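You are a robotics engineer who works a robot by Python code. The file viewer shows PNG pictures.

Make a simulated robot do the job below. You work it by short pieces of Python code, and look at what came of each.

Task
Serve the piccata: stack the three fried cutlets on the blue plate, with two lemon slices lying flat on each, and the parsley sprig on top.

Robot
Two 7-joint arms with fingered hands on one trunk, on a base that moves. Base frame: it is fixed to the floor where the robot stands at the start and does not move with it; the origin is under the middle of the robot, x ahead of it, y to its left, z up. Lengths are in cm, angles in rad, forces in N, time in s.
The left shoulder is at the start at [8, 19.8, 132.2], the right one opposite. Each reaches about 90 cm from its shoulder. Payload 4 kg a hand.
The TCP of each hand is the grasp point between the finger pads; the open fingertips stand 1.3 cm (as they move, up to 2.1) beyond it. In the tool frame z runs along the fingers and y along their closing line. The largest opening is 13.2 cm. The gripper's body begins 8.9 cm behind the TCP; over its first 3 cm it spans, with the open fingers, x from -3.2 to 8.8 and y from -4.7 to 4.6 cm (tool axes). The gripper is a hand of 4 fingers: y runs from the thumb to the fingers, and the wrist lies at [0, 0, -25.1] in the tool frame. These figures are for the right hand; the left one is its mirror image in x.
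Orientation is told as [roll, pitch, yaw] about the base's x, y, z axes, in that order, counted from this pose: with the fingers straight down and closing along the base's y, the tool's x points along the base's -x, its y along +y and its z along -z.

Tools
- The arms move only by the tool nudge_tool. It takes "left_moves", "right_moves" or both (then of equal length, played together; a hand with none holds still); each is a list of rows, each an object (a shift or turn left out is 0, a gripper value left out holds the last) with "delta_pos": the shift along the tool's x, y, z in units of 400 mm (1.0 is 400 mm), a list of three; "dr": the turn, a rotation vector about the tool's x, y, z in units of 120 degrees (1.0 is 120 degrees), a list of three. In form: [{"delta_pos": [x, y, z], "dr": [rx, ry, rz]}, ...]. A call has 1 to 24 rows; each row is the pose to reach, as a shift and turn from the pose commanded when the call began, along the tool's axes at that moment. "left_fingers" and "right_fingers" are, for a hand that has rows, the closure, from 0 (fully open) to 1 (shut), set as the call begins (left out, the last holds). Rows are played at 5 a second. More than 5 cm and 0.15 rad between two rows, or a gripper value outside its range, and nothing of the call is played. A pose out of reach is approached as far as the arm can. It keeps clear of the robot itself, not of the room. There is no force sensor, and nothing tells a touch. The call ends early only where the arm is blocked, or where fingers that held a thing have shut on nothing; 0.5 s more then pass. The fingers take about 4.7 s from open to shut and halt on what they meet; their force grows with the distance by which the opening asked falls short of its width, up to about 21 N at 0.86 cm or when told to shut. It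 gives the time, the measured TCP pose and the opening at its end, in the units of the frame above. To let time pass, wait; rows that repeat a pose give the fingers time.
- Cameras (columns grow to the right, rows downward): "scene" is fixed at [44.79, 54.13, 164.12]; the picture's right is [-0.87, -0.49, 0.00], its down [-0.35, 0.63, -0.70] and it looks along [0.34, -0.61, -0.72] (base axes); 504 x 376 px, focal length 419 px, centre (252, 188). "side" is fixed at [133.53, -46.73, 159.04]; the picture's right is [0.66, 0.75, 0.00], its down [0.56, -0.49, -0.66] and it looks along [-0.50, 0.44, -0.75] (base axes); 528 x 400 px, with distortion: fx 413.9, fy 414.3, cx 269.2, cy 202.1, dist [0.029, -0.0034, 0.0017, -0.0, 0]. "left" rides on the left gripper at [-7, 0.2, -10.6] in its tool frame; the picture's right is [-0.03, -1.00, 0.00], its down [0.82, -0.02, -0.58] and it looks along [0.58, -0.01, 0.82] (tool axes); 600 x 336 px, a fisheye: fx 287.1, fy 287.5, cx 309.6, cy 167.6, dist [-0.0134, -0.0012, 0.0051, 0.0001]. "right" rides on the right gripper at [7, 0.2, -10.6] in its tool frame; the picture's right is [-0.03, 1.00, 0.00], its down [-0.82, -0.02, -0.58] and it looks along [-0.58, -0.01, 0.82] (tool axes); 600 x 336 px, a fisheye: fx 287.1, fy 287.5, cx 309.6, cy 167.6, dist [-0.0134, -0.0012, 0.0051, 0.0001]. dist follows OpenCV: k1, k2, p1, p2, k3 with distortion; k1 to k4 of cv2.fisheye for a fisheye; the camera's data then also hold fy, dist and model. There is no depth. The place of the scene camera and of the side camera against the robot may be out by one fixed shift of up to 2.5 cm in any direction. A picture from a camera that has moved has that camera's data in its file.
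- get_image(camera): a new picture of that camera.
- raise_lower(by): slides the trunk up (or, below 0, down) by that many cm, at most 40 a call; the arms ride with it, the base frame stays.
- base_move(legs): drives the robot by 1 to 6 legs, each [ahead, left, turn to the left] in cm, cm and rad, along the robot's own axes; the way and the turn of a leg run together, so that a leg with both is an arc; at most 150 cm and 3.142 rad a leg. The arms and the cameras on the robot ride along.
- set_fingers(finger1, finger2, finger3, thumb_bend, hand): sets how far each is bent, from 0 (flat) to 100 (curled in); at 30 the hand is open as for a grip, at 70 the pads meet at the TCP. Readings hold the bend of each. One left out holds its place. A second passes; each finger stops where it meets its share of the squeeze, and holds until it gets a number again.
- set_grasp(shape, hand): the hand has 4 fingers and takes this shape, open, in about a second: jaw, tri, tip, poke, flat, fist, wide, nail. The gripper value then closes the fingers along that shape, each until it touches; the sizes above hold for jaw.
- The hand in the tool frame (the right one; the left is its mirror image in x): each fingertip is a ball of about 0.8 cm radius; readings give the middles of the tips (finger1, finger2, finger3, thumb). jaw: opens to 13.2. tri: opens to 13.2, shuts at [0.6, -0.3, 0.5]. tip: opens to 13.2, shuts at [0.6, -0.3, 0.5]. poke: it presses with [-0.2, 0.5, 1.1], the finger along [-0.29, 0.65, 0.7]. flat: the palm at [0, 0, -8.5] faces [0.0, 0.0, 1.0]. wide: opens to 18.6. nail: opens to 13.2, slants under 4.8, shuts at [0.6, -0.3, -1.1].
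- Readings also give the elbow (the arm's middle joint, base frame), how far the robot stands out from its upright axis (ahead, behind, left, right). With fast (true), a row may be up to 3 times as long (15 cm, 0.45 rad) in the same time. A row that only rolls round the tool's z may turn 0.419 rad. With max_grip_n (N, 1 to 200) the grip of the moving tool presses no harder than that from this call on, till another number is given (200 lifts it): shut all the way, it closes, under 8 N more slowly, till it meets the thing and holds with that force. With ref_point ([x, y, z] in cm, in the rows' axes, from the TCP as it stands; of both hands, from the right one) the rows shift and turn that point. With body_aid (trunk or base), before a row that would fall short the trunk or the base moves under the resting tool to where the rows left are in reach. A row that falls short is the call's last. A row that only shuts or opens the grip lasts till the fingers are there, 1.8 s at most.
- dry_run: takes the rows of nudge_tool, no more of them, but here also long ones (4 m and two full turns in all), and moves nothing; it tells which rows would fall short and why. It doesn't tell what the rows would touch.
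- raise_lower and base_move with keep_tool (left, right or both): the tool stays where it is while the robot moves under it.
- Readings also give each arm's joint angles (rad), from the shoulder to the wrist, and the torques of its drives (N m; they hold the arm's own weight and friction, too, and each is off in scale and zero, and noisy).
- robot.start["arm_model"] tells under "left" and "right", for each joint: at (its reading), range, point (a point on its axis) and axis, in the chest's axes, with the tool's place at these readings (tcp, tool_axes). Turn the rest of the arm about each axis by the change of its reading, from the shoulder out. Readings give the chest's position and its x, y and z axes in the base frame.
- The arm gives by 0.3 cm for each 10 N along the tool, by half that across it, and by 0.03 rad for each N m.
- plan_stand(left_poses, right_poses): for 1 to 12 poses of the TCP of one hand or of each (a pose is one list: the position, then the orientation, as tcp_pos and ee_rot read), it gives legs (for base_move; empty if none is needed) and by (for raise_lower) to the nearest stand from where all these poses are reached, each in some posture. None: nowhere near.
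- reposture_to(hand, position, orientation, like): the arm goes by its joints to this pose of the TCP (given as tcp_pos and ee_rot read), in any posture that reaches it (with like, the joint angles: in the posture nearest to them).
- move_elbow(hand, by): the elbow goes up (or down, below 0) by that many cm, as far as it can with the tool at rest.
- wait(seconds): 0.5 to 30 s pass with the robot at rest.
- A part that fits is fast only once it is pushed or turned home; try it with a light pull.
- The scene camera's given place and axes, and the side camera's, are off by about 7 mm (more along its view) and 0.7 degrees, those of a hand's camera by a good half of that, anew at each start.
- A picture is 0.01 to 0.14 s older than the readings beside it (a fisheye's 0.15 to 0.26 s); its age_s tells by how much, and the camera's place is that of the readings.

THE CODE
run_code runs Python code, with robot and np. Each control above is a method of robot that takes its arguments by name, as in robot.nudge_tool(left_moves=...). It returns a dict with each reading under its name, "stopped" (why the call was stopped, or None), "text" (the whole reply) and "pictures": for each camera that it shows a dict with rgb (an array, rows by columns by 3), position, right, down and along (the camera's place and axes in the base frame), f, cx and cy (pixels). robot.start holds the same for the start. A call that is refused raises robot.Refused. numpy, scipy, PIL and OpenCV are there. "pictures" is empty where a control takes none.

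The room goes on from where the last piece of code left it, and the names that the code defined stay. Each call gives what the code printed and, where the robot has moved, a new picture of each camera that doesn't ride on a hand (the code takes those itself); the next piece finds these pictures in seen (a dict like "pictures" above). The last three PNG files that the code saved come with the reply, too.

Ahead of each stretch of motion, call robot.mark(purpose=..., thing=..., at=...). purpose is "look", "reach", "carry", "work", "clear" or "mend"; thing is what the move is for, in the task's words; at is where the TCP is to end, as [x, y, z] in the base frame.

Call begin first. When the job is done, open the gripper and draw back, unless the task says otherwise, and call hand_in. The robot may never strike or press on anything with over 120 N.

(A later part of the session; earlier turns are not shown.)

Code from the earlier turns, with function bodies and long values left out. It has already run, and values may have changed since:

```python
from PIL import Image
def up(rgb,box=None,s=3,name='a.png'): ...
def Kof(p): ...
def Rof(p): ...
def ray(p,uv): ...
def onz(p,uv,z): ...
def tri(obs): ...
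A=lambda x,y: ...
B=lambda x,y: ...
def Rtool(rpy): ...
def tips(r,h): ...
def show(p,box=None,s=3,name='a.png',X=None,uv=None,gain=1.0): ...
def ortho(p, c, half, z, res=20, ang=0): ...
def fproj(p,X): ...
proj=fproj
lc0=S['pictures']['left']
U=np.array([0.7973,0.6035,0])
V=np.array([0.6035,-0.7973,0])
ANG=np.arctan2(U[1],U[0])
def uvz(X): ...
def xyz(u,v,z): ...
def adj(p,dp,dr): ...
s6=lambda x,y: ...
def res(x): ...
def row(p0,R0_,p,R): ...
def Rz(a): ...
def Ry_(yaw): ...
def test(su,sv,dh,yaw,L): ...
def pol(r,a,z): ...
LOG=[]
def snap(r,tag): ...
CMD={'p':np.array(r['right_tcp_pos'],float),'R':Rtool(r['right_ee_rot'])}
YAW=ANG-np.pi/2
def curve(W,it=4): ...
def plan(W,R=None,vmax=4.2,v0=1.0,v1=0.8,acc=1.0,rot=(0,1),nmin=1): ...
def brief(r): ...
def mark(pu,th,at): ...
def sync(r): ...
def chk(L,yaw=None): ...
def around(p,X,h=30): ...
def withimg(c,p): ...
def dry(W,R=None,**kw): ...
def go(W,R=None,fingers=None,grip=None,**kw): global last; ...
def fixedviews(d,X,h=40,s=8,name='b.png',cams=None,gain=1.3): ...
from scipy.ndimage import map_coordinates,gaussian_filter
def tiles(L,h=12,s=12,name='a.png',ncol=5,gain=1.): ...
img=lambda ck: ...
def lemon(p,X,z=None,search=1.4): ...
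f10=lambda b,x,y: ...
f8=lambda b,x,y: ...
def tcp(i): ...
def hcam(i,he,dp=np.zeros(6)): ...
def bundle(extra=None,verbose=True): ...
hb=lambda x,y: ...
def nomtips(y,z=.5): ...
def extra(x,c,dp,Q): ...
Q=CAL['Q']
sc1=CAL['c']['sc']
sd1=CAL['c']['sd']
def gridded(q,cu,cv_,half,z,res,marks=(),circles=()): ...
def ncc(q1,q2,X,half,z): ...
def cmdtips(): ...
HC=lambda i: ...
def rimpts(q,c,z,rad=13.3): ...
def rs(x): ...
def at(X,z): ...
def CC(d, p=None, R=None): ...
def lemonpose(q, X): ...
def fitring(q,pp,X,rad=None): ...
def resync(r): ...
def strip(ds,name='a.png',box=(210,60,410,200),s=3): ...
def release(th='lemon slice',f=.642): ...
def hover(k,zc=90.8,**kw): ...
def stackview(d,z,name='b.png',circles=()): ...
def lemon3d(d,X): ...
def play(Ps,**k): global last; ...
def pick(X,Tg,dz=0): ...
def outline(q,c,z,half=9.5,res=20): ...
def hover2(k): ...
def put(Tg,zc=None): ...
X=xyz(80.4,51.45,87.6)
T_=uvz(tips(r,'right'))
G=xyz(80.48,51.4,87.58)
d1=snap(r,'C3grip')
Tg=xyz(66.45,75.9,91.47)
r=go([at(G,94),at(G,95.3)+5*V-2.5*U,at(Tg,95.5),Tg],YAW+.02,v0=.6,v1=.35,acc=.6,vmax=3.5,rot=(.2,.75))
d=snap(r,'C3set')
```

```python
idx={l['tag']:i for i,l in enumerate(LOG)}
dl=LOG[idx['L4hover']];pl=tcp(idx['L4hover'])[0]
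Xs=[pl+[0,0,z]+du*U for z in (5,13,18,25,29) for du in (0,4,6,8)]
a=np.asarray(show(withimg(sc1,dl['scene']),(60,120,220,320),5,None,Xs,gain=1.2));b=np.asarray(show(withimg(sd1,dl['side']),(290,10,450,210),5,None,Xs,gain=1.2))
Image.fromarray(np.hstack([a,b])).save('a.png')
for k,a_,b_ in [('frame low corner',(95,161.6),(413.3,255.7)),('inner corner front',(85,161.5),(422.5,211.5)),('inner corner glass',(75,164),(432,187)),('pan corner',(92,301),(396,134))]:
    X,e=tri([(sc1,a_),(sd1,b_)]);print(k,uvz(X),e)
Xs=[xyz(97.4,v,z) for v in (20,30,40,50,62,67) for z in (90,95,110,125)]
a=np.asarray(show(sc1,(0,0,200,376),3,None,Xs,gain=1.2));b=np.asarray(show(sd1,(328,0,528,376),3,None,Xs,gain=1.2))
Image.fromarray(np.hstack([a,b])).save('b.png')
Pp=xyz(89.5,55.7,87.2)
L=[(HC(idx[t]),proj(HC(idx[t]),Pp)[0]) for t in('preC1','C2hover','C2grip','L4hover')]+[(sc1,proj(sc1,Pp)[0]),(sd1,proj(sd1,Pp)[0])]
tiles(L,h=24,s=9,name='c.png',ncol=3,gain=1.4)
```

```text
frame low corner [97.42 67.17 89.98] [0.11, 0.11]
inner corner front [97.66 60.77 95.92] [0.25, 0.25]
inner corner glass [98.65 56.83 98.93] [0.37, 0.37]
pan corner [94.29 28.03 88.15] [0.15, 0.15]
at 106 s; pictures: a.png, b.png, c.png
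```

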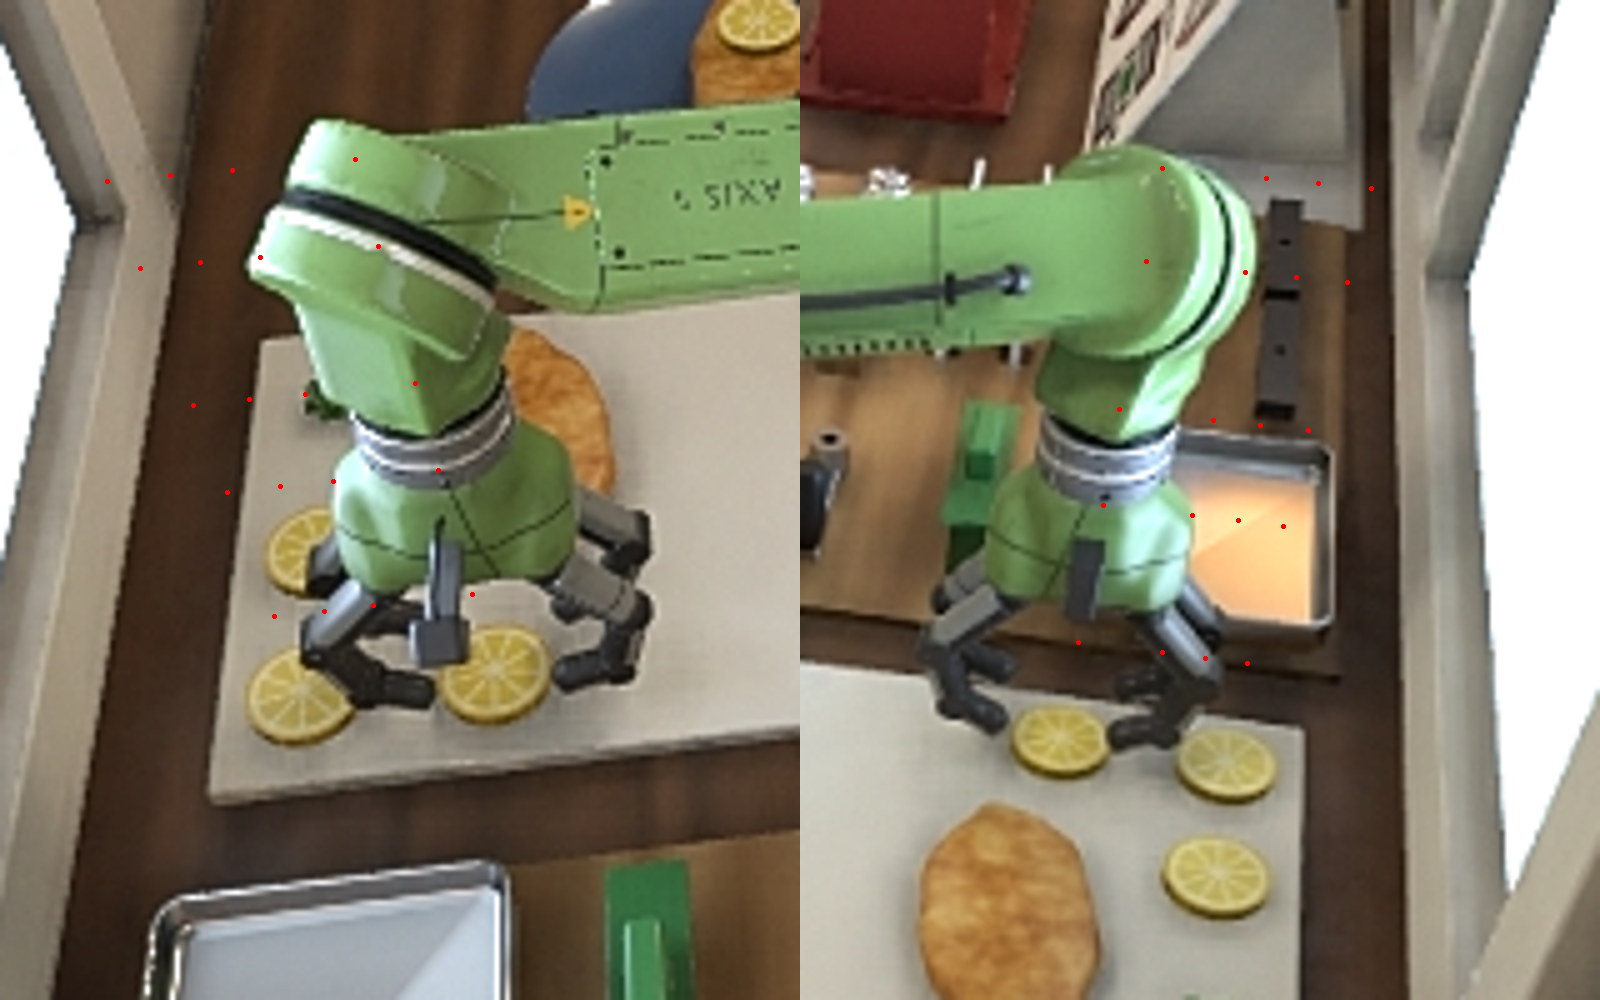

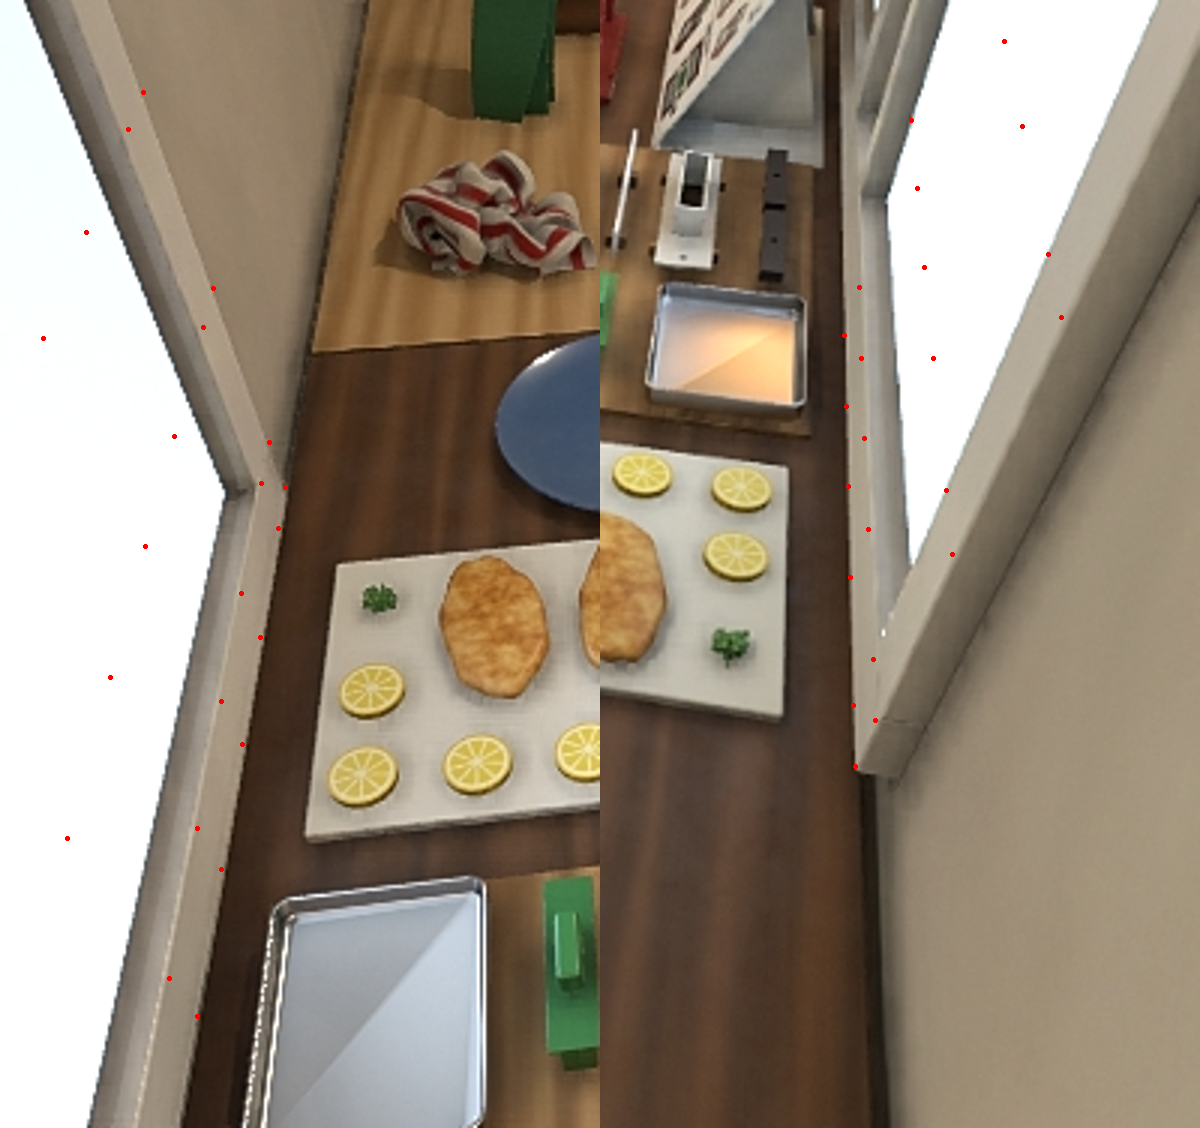

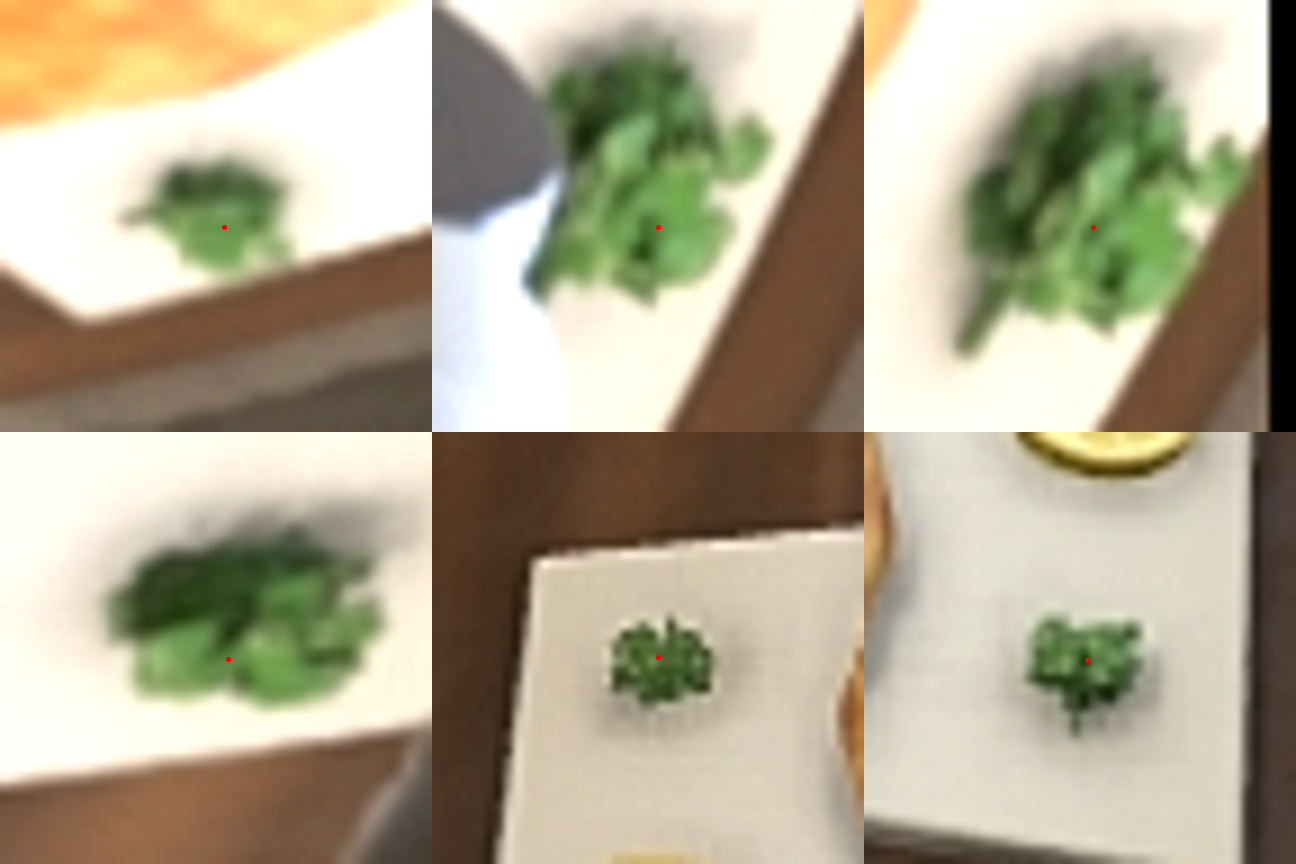

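```python
print('red machine foot',uvz(onz(sd1,[(290,30),(333,33)],85.25)))
print('left tips',uvz(tips(r,'left')))
print('roller',[uvz(onz(sd1,[(277,78),(288,45)],z)) for z in (88,90)])
print('roller by left cam',[uvz(onz(lc0,[(100,50)],z)) for z in (88,90,92)])
release('third cutlet',.27)
mark('clear','third cutlet',Tg+[0,0,4.2])
r=go([Tg+[0,0,4.2]],v0=1,v1=2)
dd=snap(r,'C3up')
Image.fromarray(gridded(HC(-1),66.5,76.3,10,91.65,32,circles=[(66.4,73.3,2.5),(66.4,78.5,2.5)])).save('a.png')
```

```text
red machine foot [[ 56.9  -27.84  85.25]
 [ 72.47 -28.63  85.25]]
left tips [[40.78 -9.78 97.99]
 [37.34 -8.46 98.03]
 [42.49  5.4  98.08]
 [45.91  4.16 98.01]]
roller [array([[ 59.02,   8.1 ,  88.  ],
       [ 58.86, -12.02,  88.  ]]), array([[59.6 , 11.22, 90.  ],
       [59.45, -8.32, 90.  ]])]
roller by left cam [array([[59.54, -3.31, 88.  ]]), array([[58.71, -1.77, 90.  ]]), array([[57.88, -0.23, 92.  ]])]
t 107.1 stop None uvz [66.48 75.93 91.44] cmd [66.44 75.89 91.47] rot [0.0, 0.0, -0.903] w 9.32 bend [41.0, 41.0, 41.0, 42.0]
  tips [[1.73, 5.48, 0.58], [-1.78, 5.6, 0.44], [-1.75, -5.61, 0.45], [1.93, -5.54, 0.47]] 
  q [0.967, 0.398, 0.44, 1.075, 2.189, 2.459, 1.555] tau [2.14, 15.98, 10.69, 6.48, 0.09, -0.16, 0.1]
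t 108.8 stop None uvz [66.28 75.83 95.59] cmd [66.44 75.89 95.67] rot [0.0, 0.0, -0.905] w 9.32 bend [41.0, 41.0, 41.0, 42.0]
  tips [[1.83, 5.54, 0.41], [-1.78, 5.6, 0.44], [-1.75, -5.61, 0.45], [1.93, -5.54, 0.47]] 
  q [0.965, 0.372, 0.586, 1.035, 2.044, 2.642, 1.412] tau [1.87, 16.59, 9.96, 6.26, 0.12, -0.21, 0.16]
at 109 s; pictures: scene, side, a.png
```

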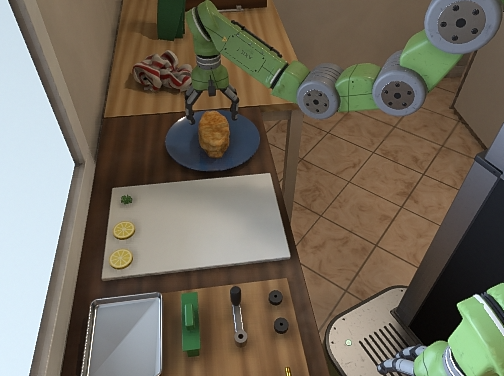

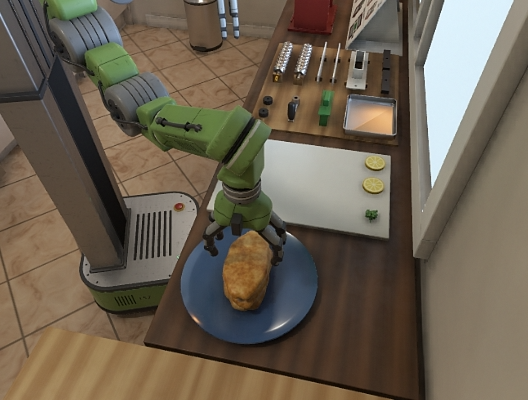

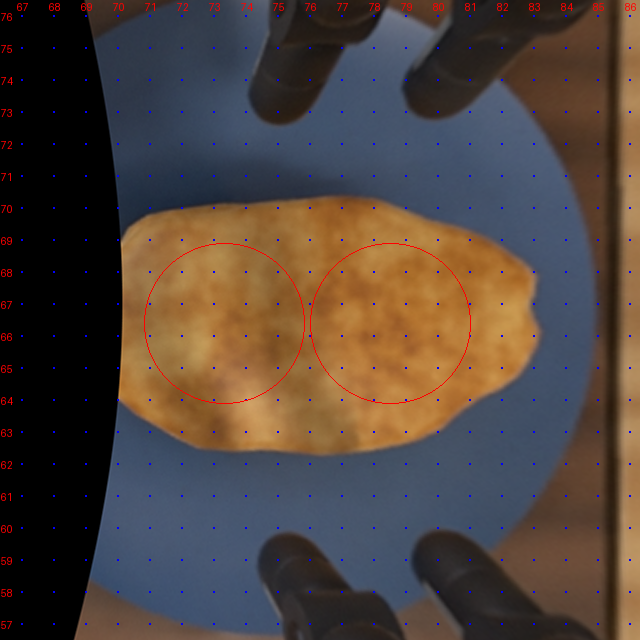

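```python
X=Q['L5']+.25*U-.1*V
mark('reach','lemon slice',at(X,86.05))
hd=r['robot x, y, heading'][2];leg=Rz(-hd)@(8.5*U)
r=robot.base_move(legs=[[float(leg[0]),float(leg[1]),0.]]);print(r['stopped'],r['robot x, y, heading']);resync(r);brief(r)
db=snap(r,'stand2')
zs=np.arange(90.5,93,.05)
r=go([xyz(81,60,94.5),at(X,92),at(X,88.0)],ANG,fingers=.642,v0=1.2,v1=.6,acc=.9,vmax=3.8,rot=(0,.8))
d=snap(r,'L5hover');Xw,uv,cst=lemon(HC(-1),X);Xc=lemon(CC(d),X)[0];print('lemon',uvz(Xw),uvz(Xc),cst)
for v in (72,76,80):
    n=[ncc(withimg(sc1,dd['scene']),withimg(sd1,d['side']),xyz(66.4,v,0),2.0,z) for z in zs];print(zs[np.argmax(n)],max(n))
show(d['right'],None,2,'a.png');stackview(d,91.65,circles=[(66.3,73.3,2.5),(66.3,78.5,2.5)])
fixedviews(d,tips(r,'right'),h=50,s=7,name='c.png')
```

```text
None [33.04, -13.34, 1.004]
resync [74.97 75.77 95.54]
t 110.6 stop None uvz [75.03 75.58 95.65] cmd [74.97 75.77 95.54] rot [-0.002, 0.0, -0.903] w 9.32 bend [41.0, 41.0, 41.0, 42.0]
  tips [[1.83, 5.54, 0.41], [-1.78, 5.6, 0.44], [-1.75, -5.61, 0.45], [1.93, -5.54, 0.47]] 
  q [0.965, 0.368, 0.59, 1.035, 2.04, 2.646, 1.408] tau [2.54, 15.96, 10.7, 6.79, -0.01, -0.06, 0.09]
t 114.7 stop None uvz [89.85 38.38 88.12] cmd [89.89 38.33 88.  ] rot [0.002, -0.006, 0.65] w 4.79 bend [60.0, 59.0, 60.0, 42.0]
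  tips [[1.78, 3.14, -1.14], [-1.76, 3.22, -1.1], [-1.82, -3.17, -1.07], [1.99, -3.18, -1.12]] 
  q [0.218, 0.716, 0.213, 0.735, 2.463, 2.033, 1.028] tau [2.54, 19.01, 10.49, 6.54, 0.15, -0.19, 0.04]
lemon [89.99 38.66 87.08] [89.74 38.53 87.08] 0.4047799022812149
91.69999999999993 0.9628199801897196
91.69999999999993 0.91962524858031
91.69999999999993 0.9358548745853708
scene (67, 202, 167, 302)
side (327, 105, 427, 205)
at 115 s; pictures: scene, side, a.png, b.png, c.png
```

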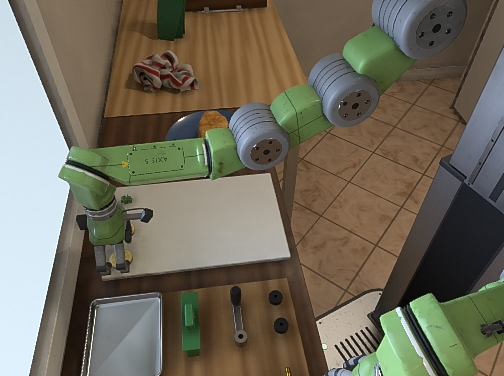

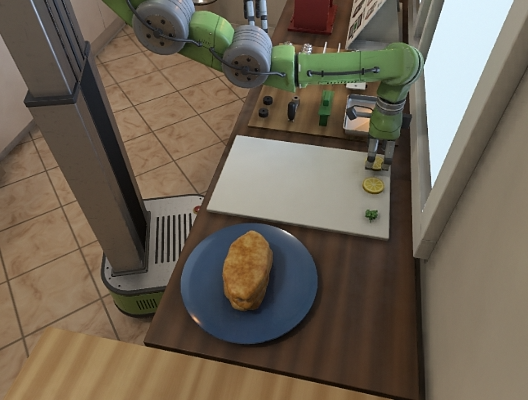

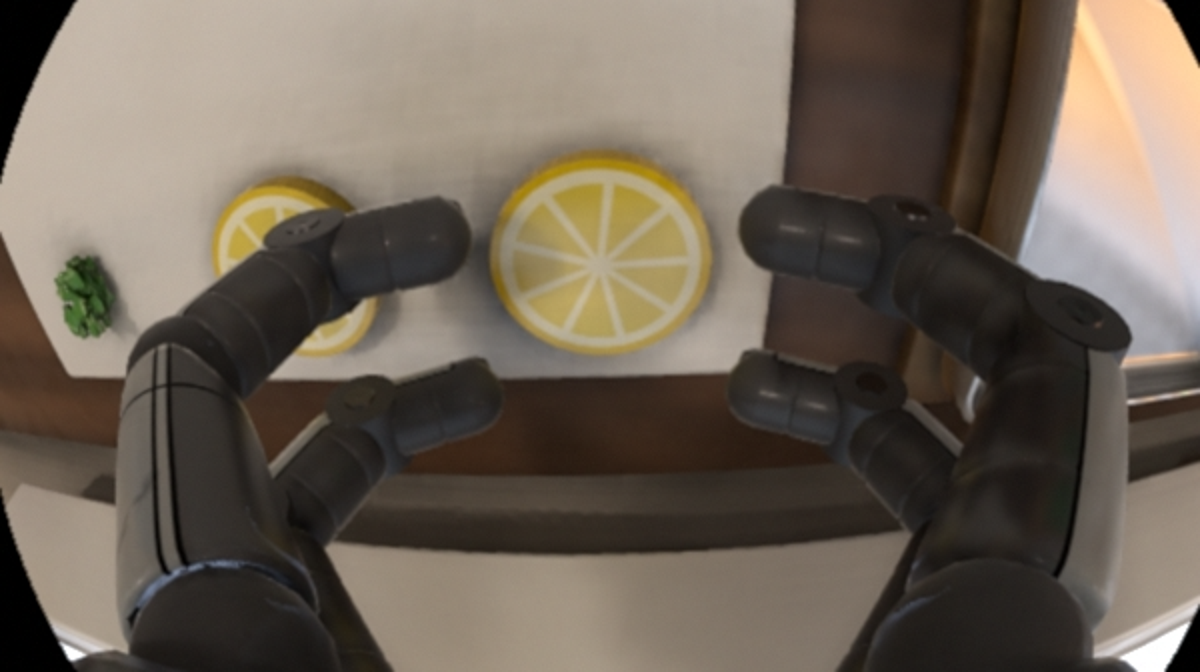

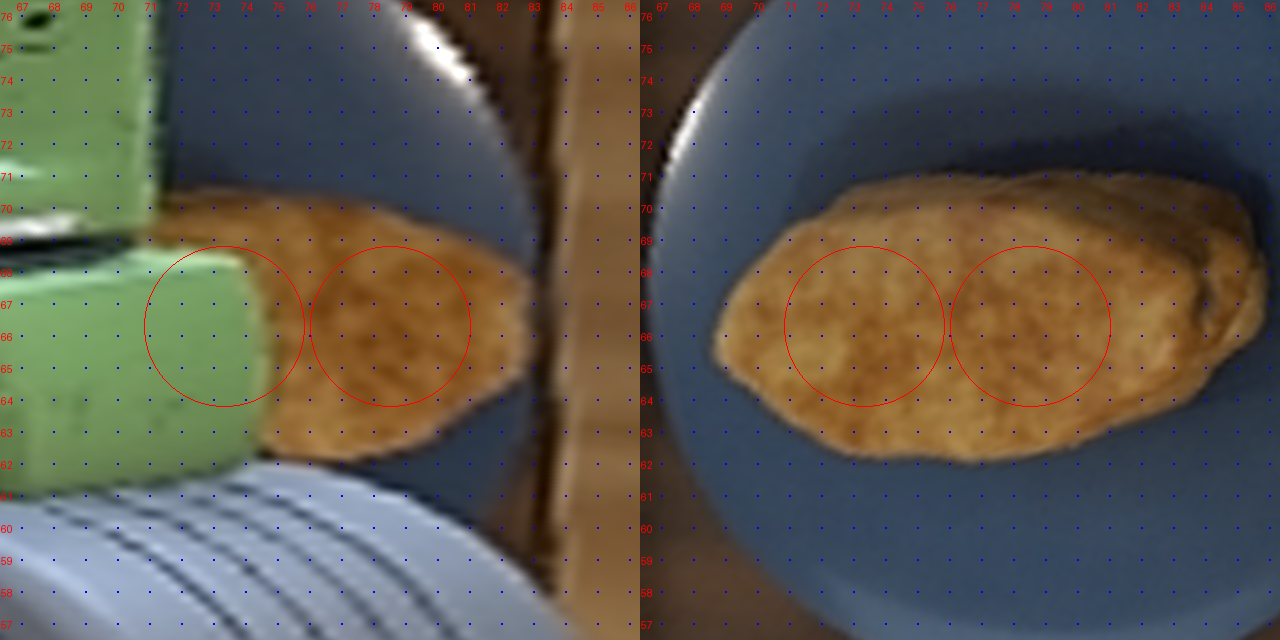

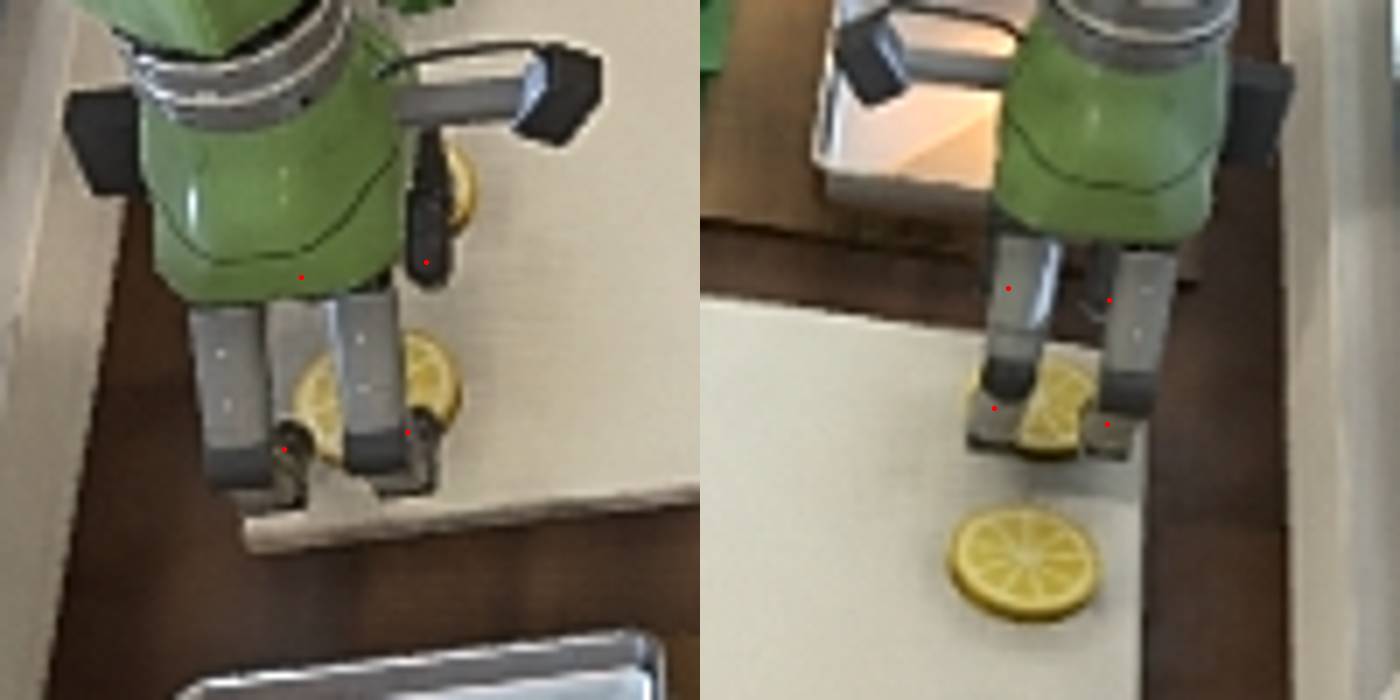

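```python
CMD['p']=CMD['p']+[0,0,.1]
Tg=xyz(66.55,78.4,91.58)
if pick(xyz(89.8,38.53,87),Tg):
    d=put(Tg);show(d['right'],None,2,'b.png',gain=1.2)
```

```text
t 115.8 stop None uvz [89.85 38.64 86.11] cmd [89.79 38.53 86.07] rot [0.002, 0.0, 0.649] w 4.79 bend [60.0, 59.0, 60.0, 42.0]
  tips [[1.78, 3.14, -1.14], [-1.76, 3.22, -1.1], [-1.82, -3.17, -1.07], [1.99, -3.18, -1.12]] 
  q [0.22, 0.737, 0.161, 0.707, 2.505, 1.953, 1.068] tau [2.13, 18.77, 10.9, 6.67, 0.04, -0.21, 0.1]
t 117.3 stop None uvz [89.79 38.61 86.04] cmd [89.79 38.53 85.87] rot [0.0, -0.002, 0.649] w 3.37 bend [66.0, 64.0, 64.0, 48.0]
  tips [[1.76, 2.28, -1.12], [-1.8, 2.52, -1.11], [-1.83, -2.56, -1.18], [1.88, -2.48, -1.12]] 
  q [0.218, 0.74, 0.159, 0.705, 2.506, 1.948, 1.072] tau [1.39, 18.2, 9.93, 5.8, 0.28, -0.21, 0.1]
t 118.4 stop None uvz [89.9  38.39 87.7 ] cmd [89.79 38.53 87.57] rot [0.002, -0.002, 0.649] w 3.32 bend [66.0, 64.0, 64.0, 49.0]
  tips [[1.76, 2.28, -1.12], [-1.8, 2.52, -1.11], [-1.83, -2.56, -1.18], [1.88, -2.48, -1.12]] 
  q [0.22, 0.719, 0.204, 0.73, 2.47, 2.021, 1.033] tau [2.13, 18.86, 9.86, 6.57, 0.06, -0.19, 0.15]
hub px [302.94 159.36] [302.5  159.24] rel [0.06 0.1  0.85]
t 123.2 stop None uvz [66.59 78.19 91.48] cmd [66.54 78.39 91.58] rot [0.002, 0.0, 0.649] w 3.32 bend [66.0, 64.0, 64.0, 49.0]
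  tips [[1.83, 2.24, -0.92], [-1.8, 2.52, -1.11], [-1.87, -2.52, -1.01], [1.88, -2.48, -1.12]] 
  q [1.114, 0.051, 0.864, 0.991, 2.199, 2.449, -0.133] tau [1.76, 12.93, 11.23, 6.56, -0.01, -0.16, 0.14]
at 123 s; pictures: scene, side, a.png, b.png
```

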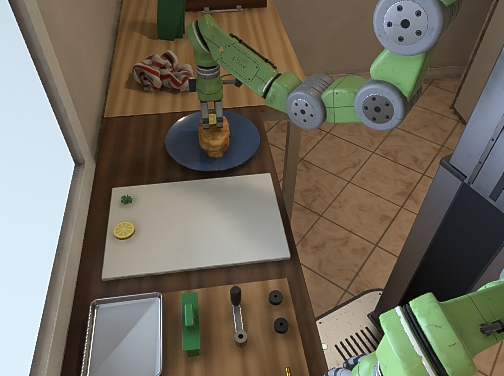

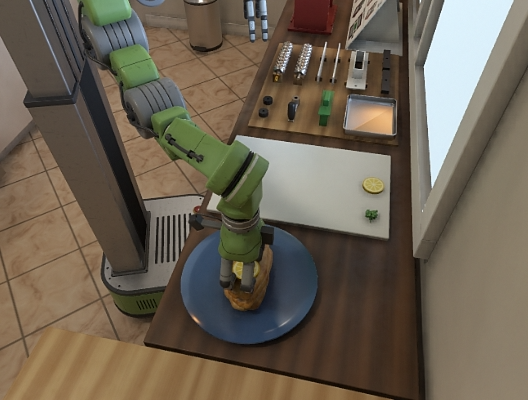

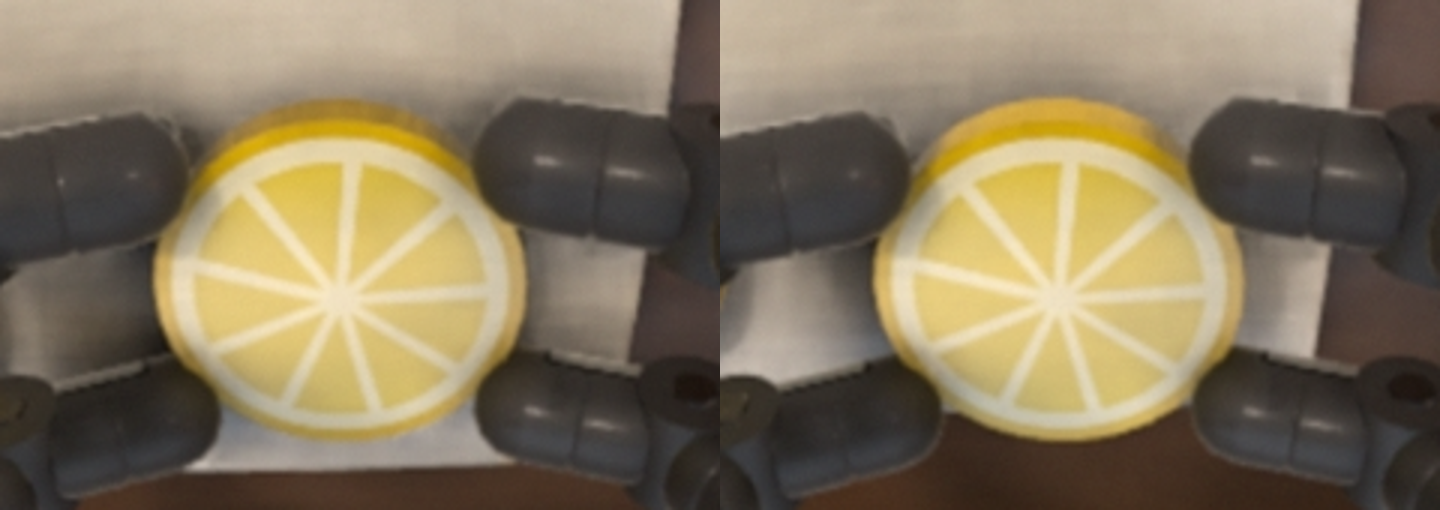

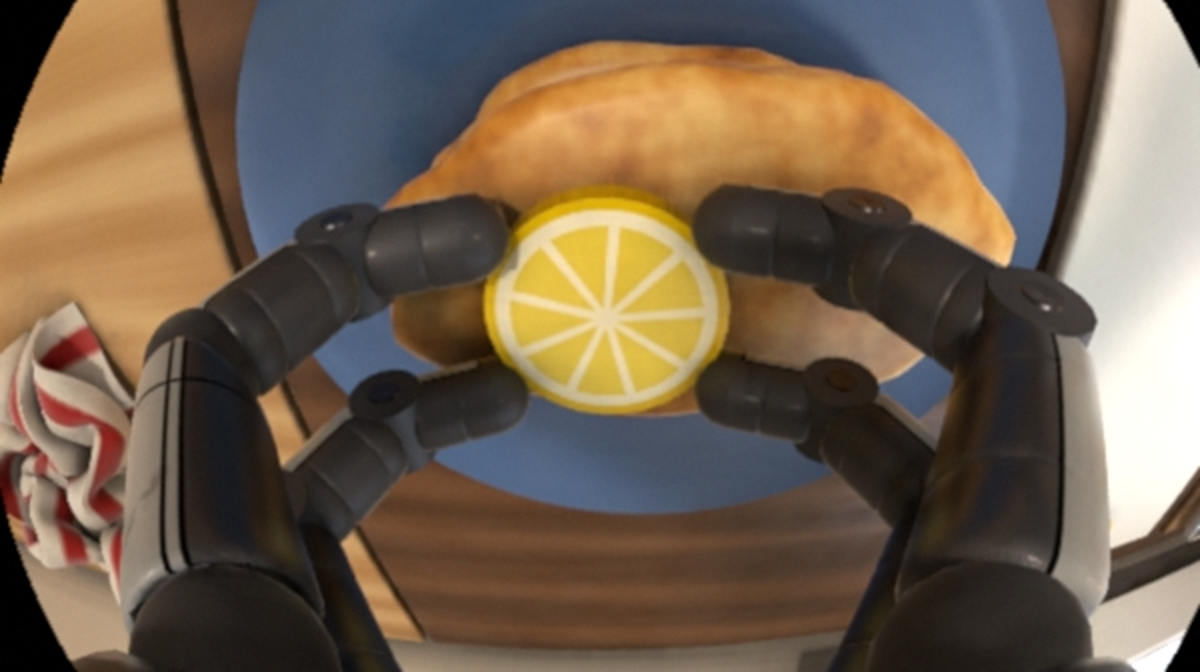

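```python
release()
Q['L6']=Q['L6']+.06*U+.2*V
d,X=hover('L6',zc=93)
show(d['right'],None,2,'a.png');stackview(d,92.42,circles=[(66.3,73.1,2.5)]);print(uvz(lemon(withimg(sd1,d['side']),xyz(66.4,78.5,92.42))[0]))
```

```text
t 124.4 stop None uvz [66.6  78.2  91.49] cmd [66.54 78.39 91.58] rot [0.002, 0.0, 0.649] w 4.82 bend [59.0, 59.0, 59.0, 41.0]
  tips [[1.85, 3.06, -1.01], [-1.77, 3.13, -1.02], [-1.76, -3.03, -0.98], [1.9, -3.06, -1.1]] 
  q [1.114, 0.051, 0.864, 0.991, 2.199, 2.449, -0.133] tau [2.3, 13.18, 10.5, 6.92, 0.04, -0.16, 0.11]
t 127.8 stop None uvz [89.58 46.41 87.93] cmd [89.67 46.41 87.8 ] rot [0.002, 0.002, 0.649] w 4.87 bend [59.0, 59.0, 59.0, 41.0]
  tips [[1.85, 3.06, -1.01], [-1.81, 3.23, -0.99], [-1.76, -3.03, -0.98], [1.88, -3.25, -1.06]] 
  q [0.358, 0.682, 0.22, 0.77, 2.452, 2.053, 0.878] tau [2.4, 18.63, 11.18, 7.0, 0.12, -0.22, 0.07]
lemon [89.59 46.53 87.08] [89.49 46.41 87.08] 0.353268242496843
[66.61 77.98 92.42]
at 128 s; pictures: scene, side, a.png, b.png
```

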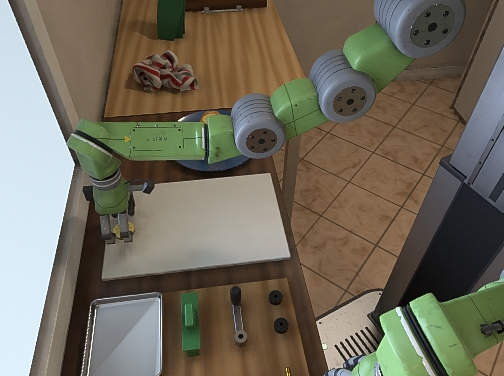

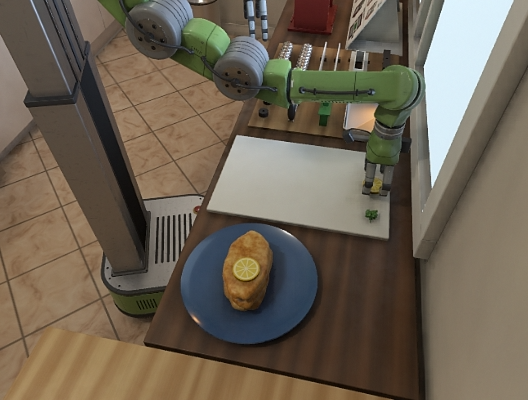

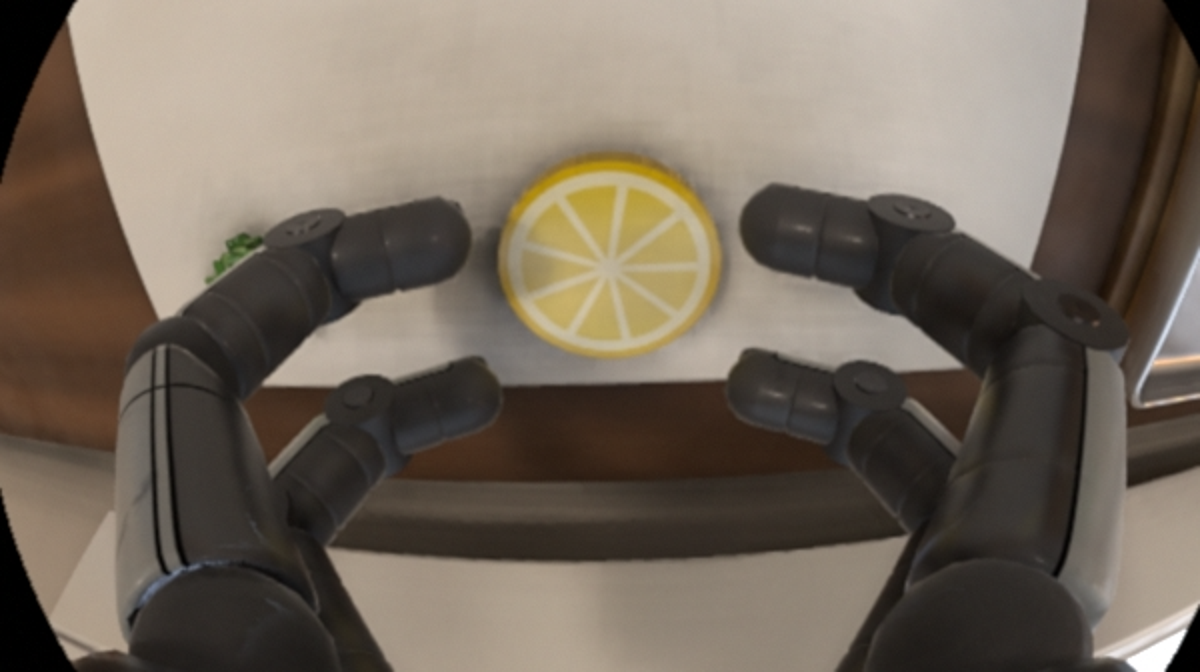

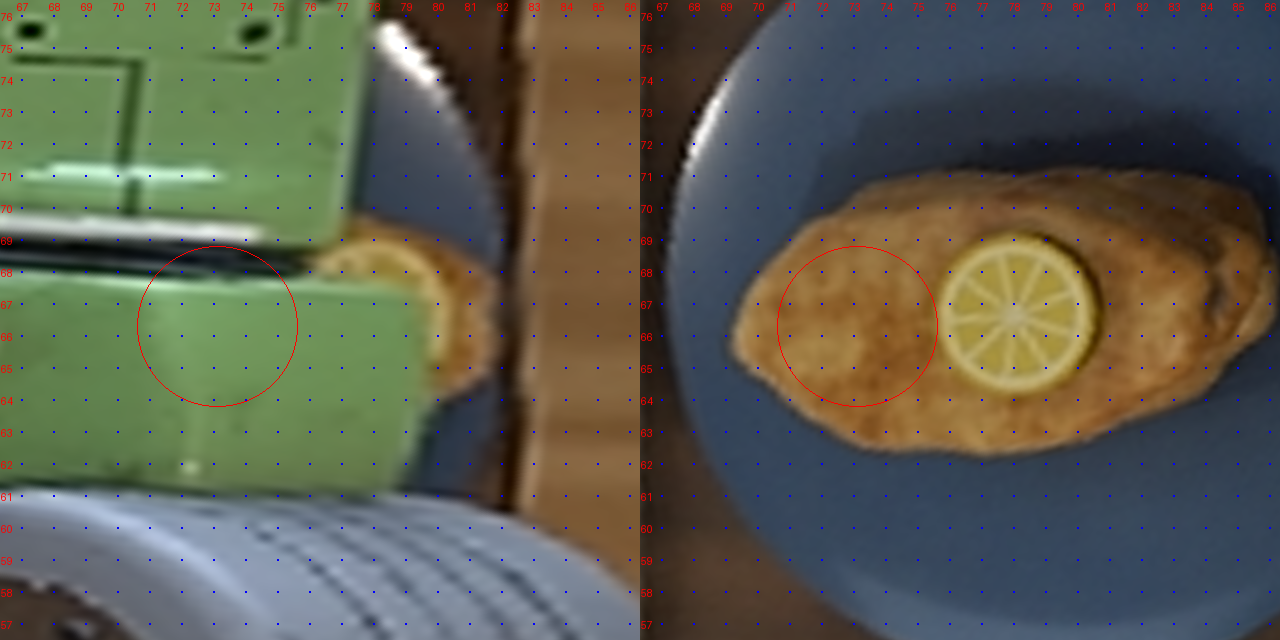

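```python
Tg=xyz(66.45,73.1,91.58)
if pick(X,Tg):
    r=go([at(CMD['p'],93.5),at(Tg,95.2),at(Tg,92.7)],YAW,v0=.9,v1=.6,acc=.7,vmax=3.8,rot=(.25,.95))
    d=snap(r,'L6over');show(d['right'],None,2,'b.png',gain=1.2)
    o=lemon(CC(d),xyz(66.6,78.2,92.42),search=.8);print(uvz(o[0]),o[2])
    Image.fromarray(np.hstack([gridded(CC(d),66.5,75.5,8,z,40) for z in (92.42,93.68)])).save('c.png')
```

```text
t 128.7 stop None uvz [89.71 46.39 86.1 ] cmd [89.54 46.47 86.07] rot [0.002, 0.0, 0.649] w 4.87 bend [59.0, 59.0, 59.0, 41.0]
  tips [[1.85, 3.06, -1.01], [-1.81, 3.23, -0.99], [-1.76, -3.03, -0.98], [1.88, -3.25, -1.06]] 
  q [0.36, 0.695, 0.176, 0.752, 2.492, 1.981, 0.915] tau [2.53, 18.23, 10.89, 7.06, 0.03, -0.09, 0.0]
t 130.1 stop None uvz [89.66 46.45 86.06] cmd [89.54 46.47 85.87] rot [0.0, -0.002, 0.649] w 3.46 bend [66.0, 64.0, 64.0, 48.0]
  tips [[1.82, 2.26, -1.15], [-1.76, 2.53, -1.11], [-1.77, -2.61, -1.11], [1.91, -2.48, -1.05]] 
  q [0.36, 0.696, 0.173, 0.75, 2.494, 1.976, 0.918] tau [2.18, 18.42, 10.13, 6.42, 0.09, -0.22, 0.15]
t 131.0 stop None uvz [89.58 46.39 87.56] cmd [89.54 46.47 87.57] rot [0.002, -0.002, 0.649] w 3.42 bend [66.0, 64.0, 64.0, 48.0]
  tips [[1.82, 2.26, -1.15], [-1.76, 2.53, -1.11], [-1.77, -2.61, -1.11], [1.91, -2.48, -1.05]] 
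  q [0.358, 0.668, 0.223, 0.784, 2.454, 2.051, 0.88] tau [2.19, 18.7, 10.43, 6.64, 0.12, -0.2, 0.16]
hub px [302.33 160.08] [302.18 160.36] rel [0.13 0.02 0.99]
t 135.0 stop None uvz [66.32 73.01 92.76] cmd [66.44 73.09 92.7 ] rot [0.001, 0.002, -0.921] w 3.42 bend [66.0, 64.0, 64.0, 48.0]
  tips [[1.82, 2.26, -1.15], [-1.76, 2.53, -1.11], [-1.77, -2.61, -1.11], [1.91, -2.48, -1.05]] 
  q [1.031, 0.044, 0.646, 1.37, 1.859, 2.852, 1.18] tau [1.91, 12.36, 9.65, 6.59, 0.15, -0.22, 0.09]
[66.82 77.84 92.42] 0.5567037166105482
at 135 s; pictures: scene, side, a.png, b.png, c.png
```

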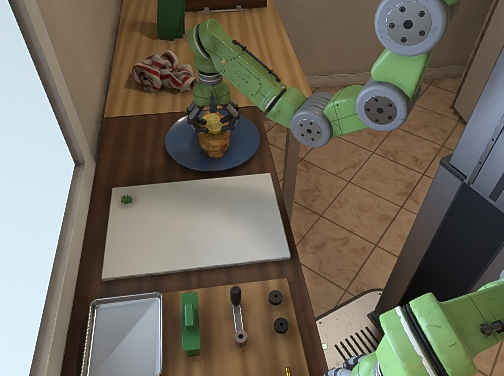

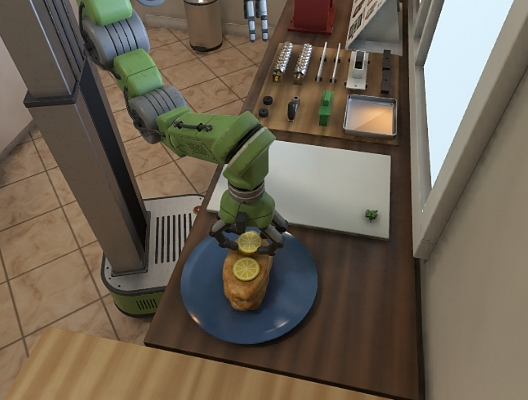

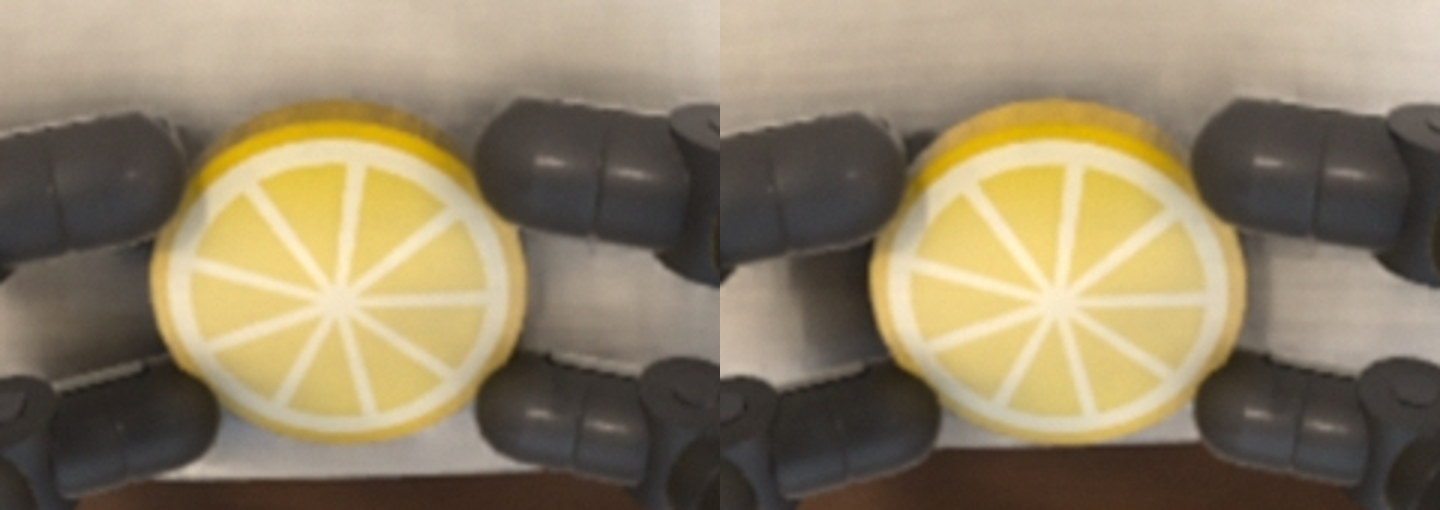

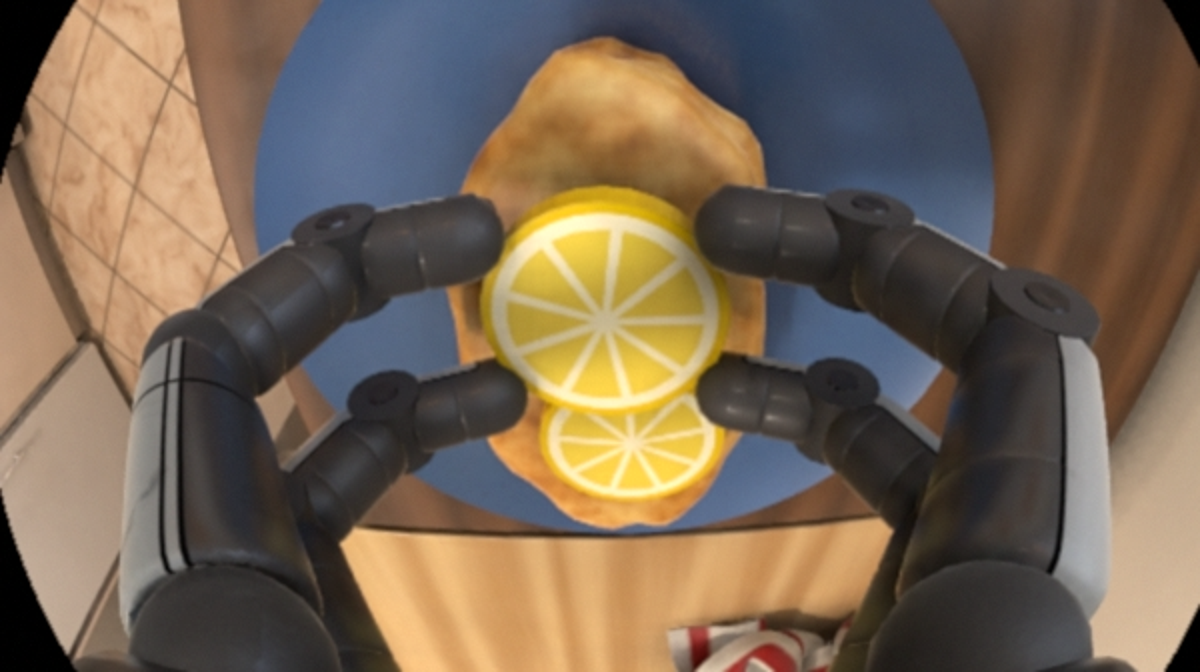

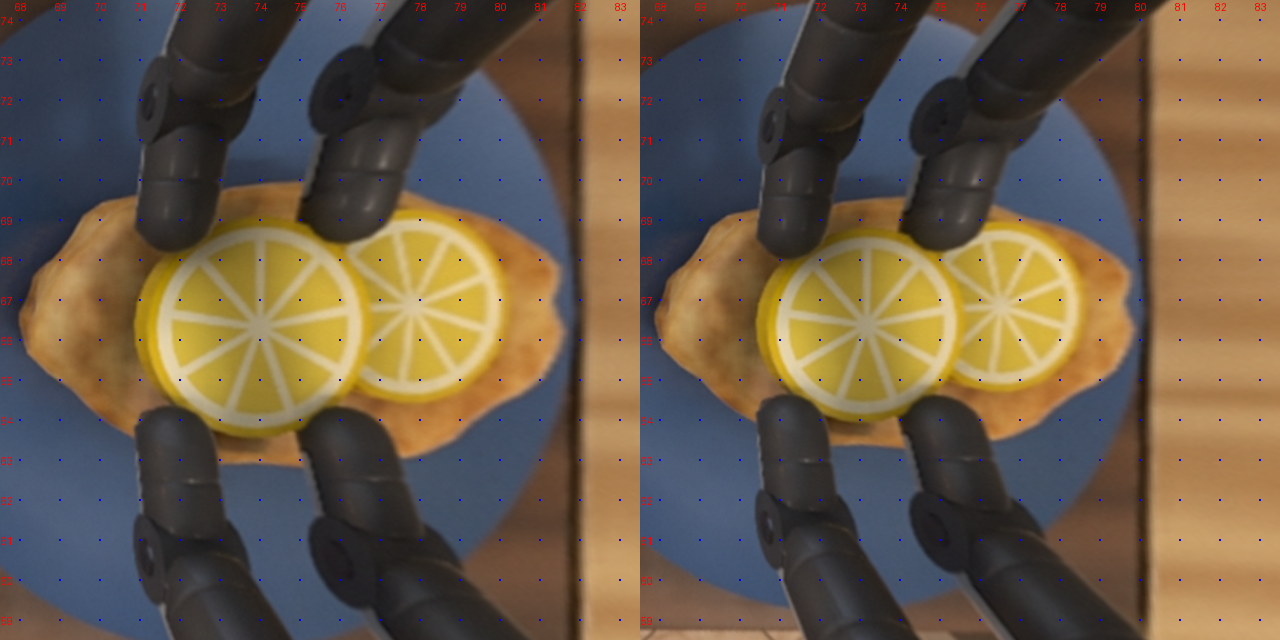

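```python
d_=withimg(sd1,d['side']);print(uvz(lemon(d_,xyz(66.3,73,93.68))[0]),uvz(lemon(d_,xyz(66.6,78,92.42))[0]))
Tg=xyz(66.55,72.58,91.58);mark('carry','lemon slice',Tg)
r=go([at(Tg,92.45),Tg],v0=.5,v1=.35,acc=.3)
d=snap(r,'L6set');show(d['right'],None,2,'a.png',gain=1.2)
d_=withimg(sd1,d['side']);print(uvz(lemon(d_,xyz(66.3,72.6,92.5))[0]),uvz(lemon(d_,xyz(66.6,78,92.42))[0]))
idx={l['tag']:i for i,l in enumerate(LOG)}
# visual hull of the parsley
views=[HC(idx[t]) for t in('preC1','C2grip','L4hover','L5hover','L1hover')]+[sc1,sd1]
gu,gv,gz=np.meshgrid(np.arange(87,92.5,.1),np.arange(53,59,.1),np.arange(86.3,89,.1),indexing='ij')
Gp=gu.reshape(-1,1)*U+gv.reshape(-1,1)*V+gz.reshape(-1,1)*[0,0,1];cnt=0
for q in views:
    im=np.asarray(q['rgb']).astype(float);m=((im[...,1]>1.06*im[...,0])&(im[...,1]>1.15*im[...,2])).astype(float)
    cnt=cnt+(map_coordinates(m,proj(q,Gp).T[::-1],order=1)>.3)
ins=(cnt>=7).reshape(gu.shape)
print(gu[ins].mean(),gv[ins].mean(),gz[ins].mean())
for k in range(0,ins.shape[2],2):
    m=ins[...,k]
    if m.any():print(round(gz[0,0,k],1),np.array([gu[...,k][m].min(),gu[...,k][m].max(),gv[...,k][m].min(),gv[...,k][m].max()]))
```

```text
[66.16 73.92 93.68] [66.61 77.99 92.42]
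t 136.1 stop None uvz [66.35 72.44 91.63] cmd [66.54 72.57 91.58] rot [0.002, 0.004, -0.921] w 3.39 bend [66.0, 64.0, 64.0, 48.0]
  tips [[1.82, 2.26, -1.15], [-1.76, 2.53, -1.11], [-1.77, -2.61, -1.11], [1.91, -2.48, -1.05]] 
  q [1.019, 0.054, 0.574, 1.421, 1.899, 2.808, 1.23] tau [2.56, 12.57, 9.36, 6.42, 0.11, -0.19, 0.15]
[66.21 73.22 92.5 ] [66.61 77.98 92.42]
89.56298524844706 55.57880434782613 86.99223602484467
86.3 [88.8 90.8 55.  56.8]
86.5 [88.6 90.8 54.8 57. ]
86.7 [88.5 90.8 54.6 56.9]
86.9 [88.5 90.8 54.5 56.9]
87.1 [88.4 90.7 54.3 56.8]
87.3 [88.3 90.7 54.3 56.7]
87.5 [88.3 90.6 54.5 56.4]
87.7 [88.3 90.4 54.7 56.1]
87.9 [89.3 89.9 55.  55.6]
at 136 s; pictures: scene, side, a.png
```

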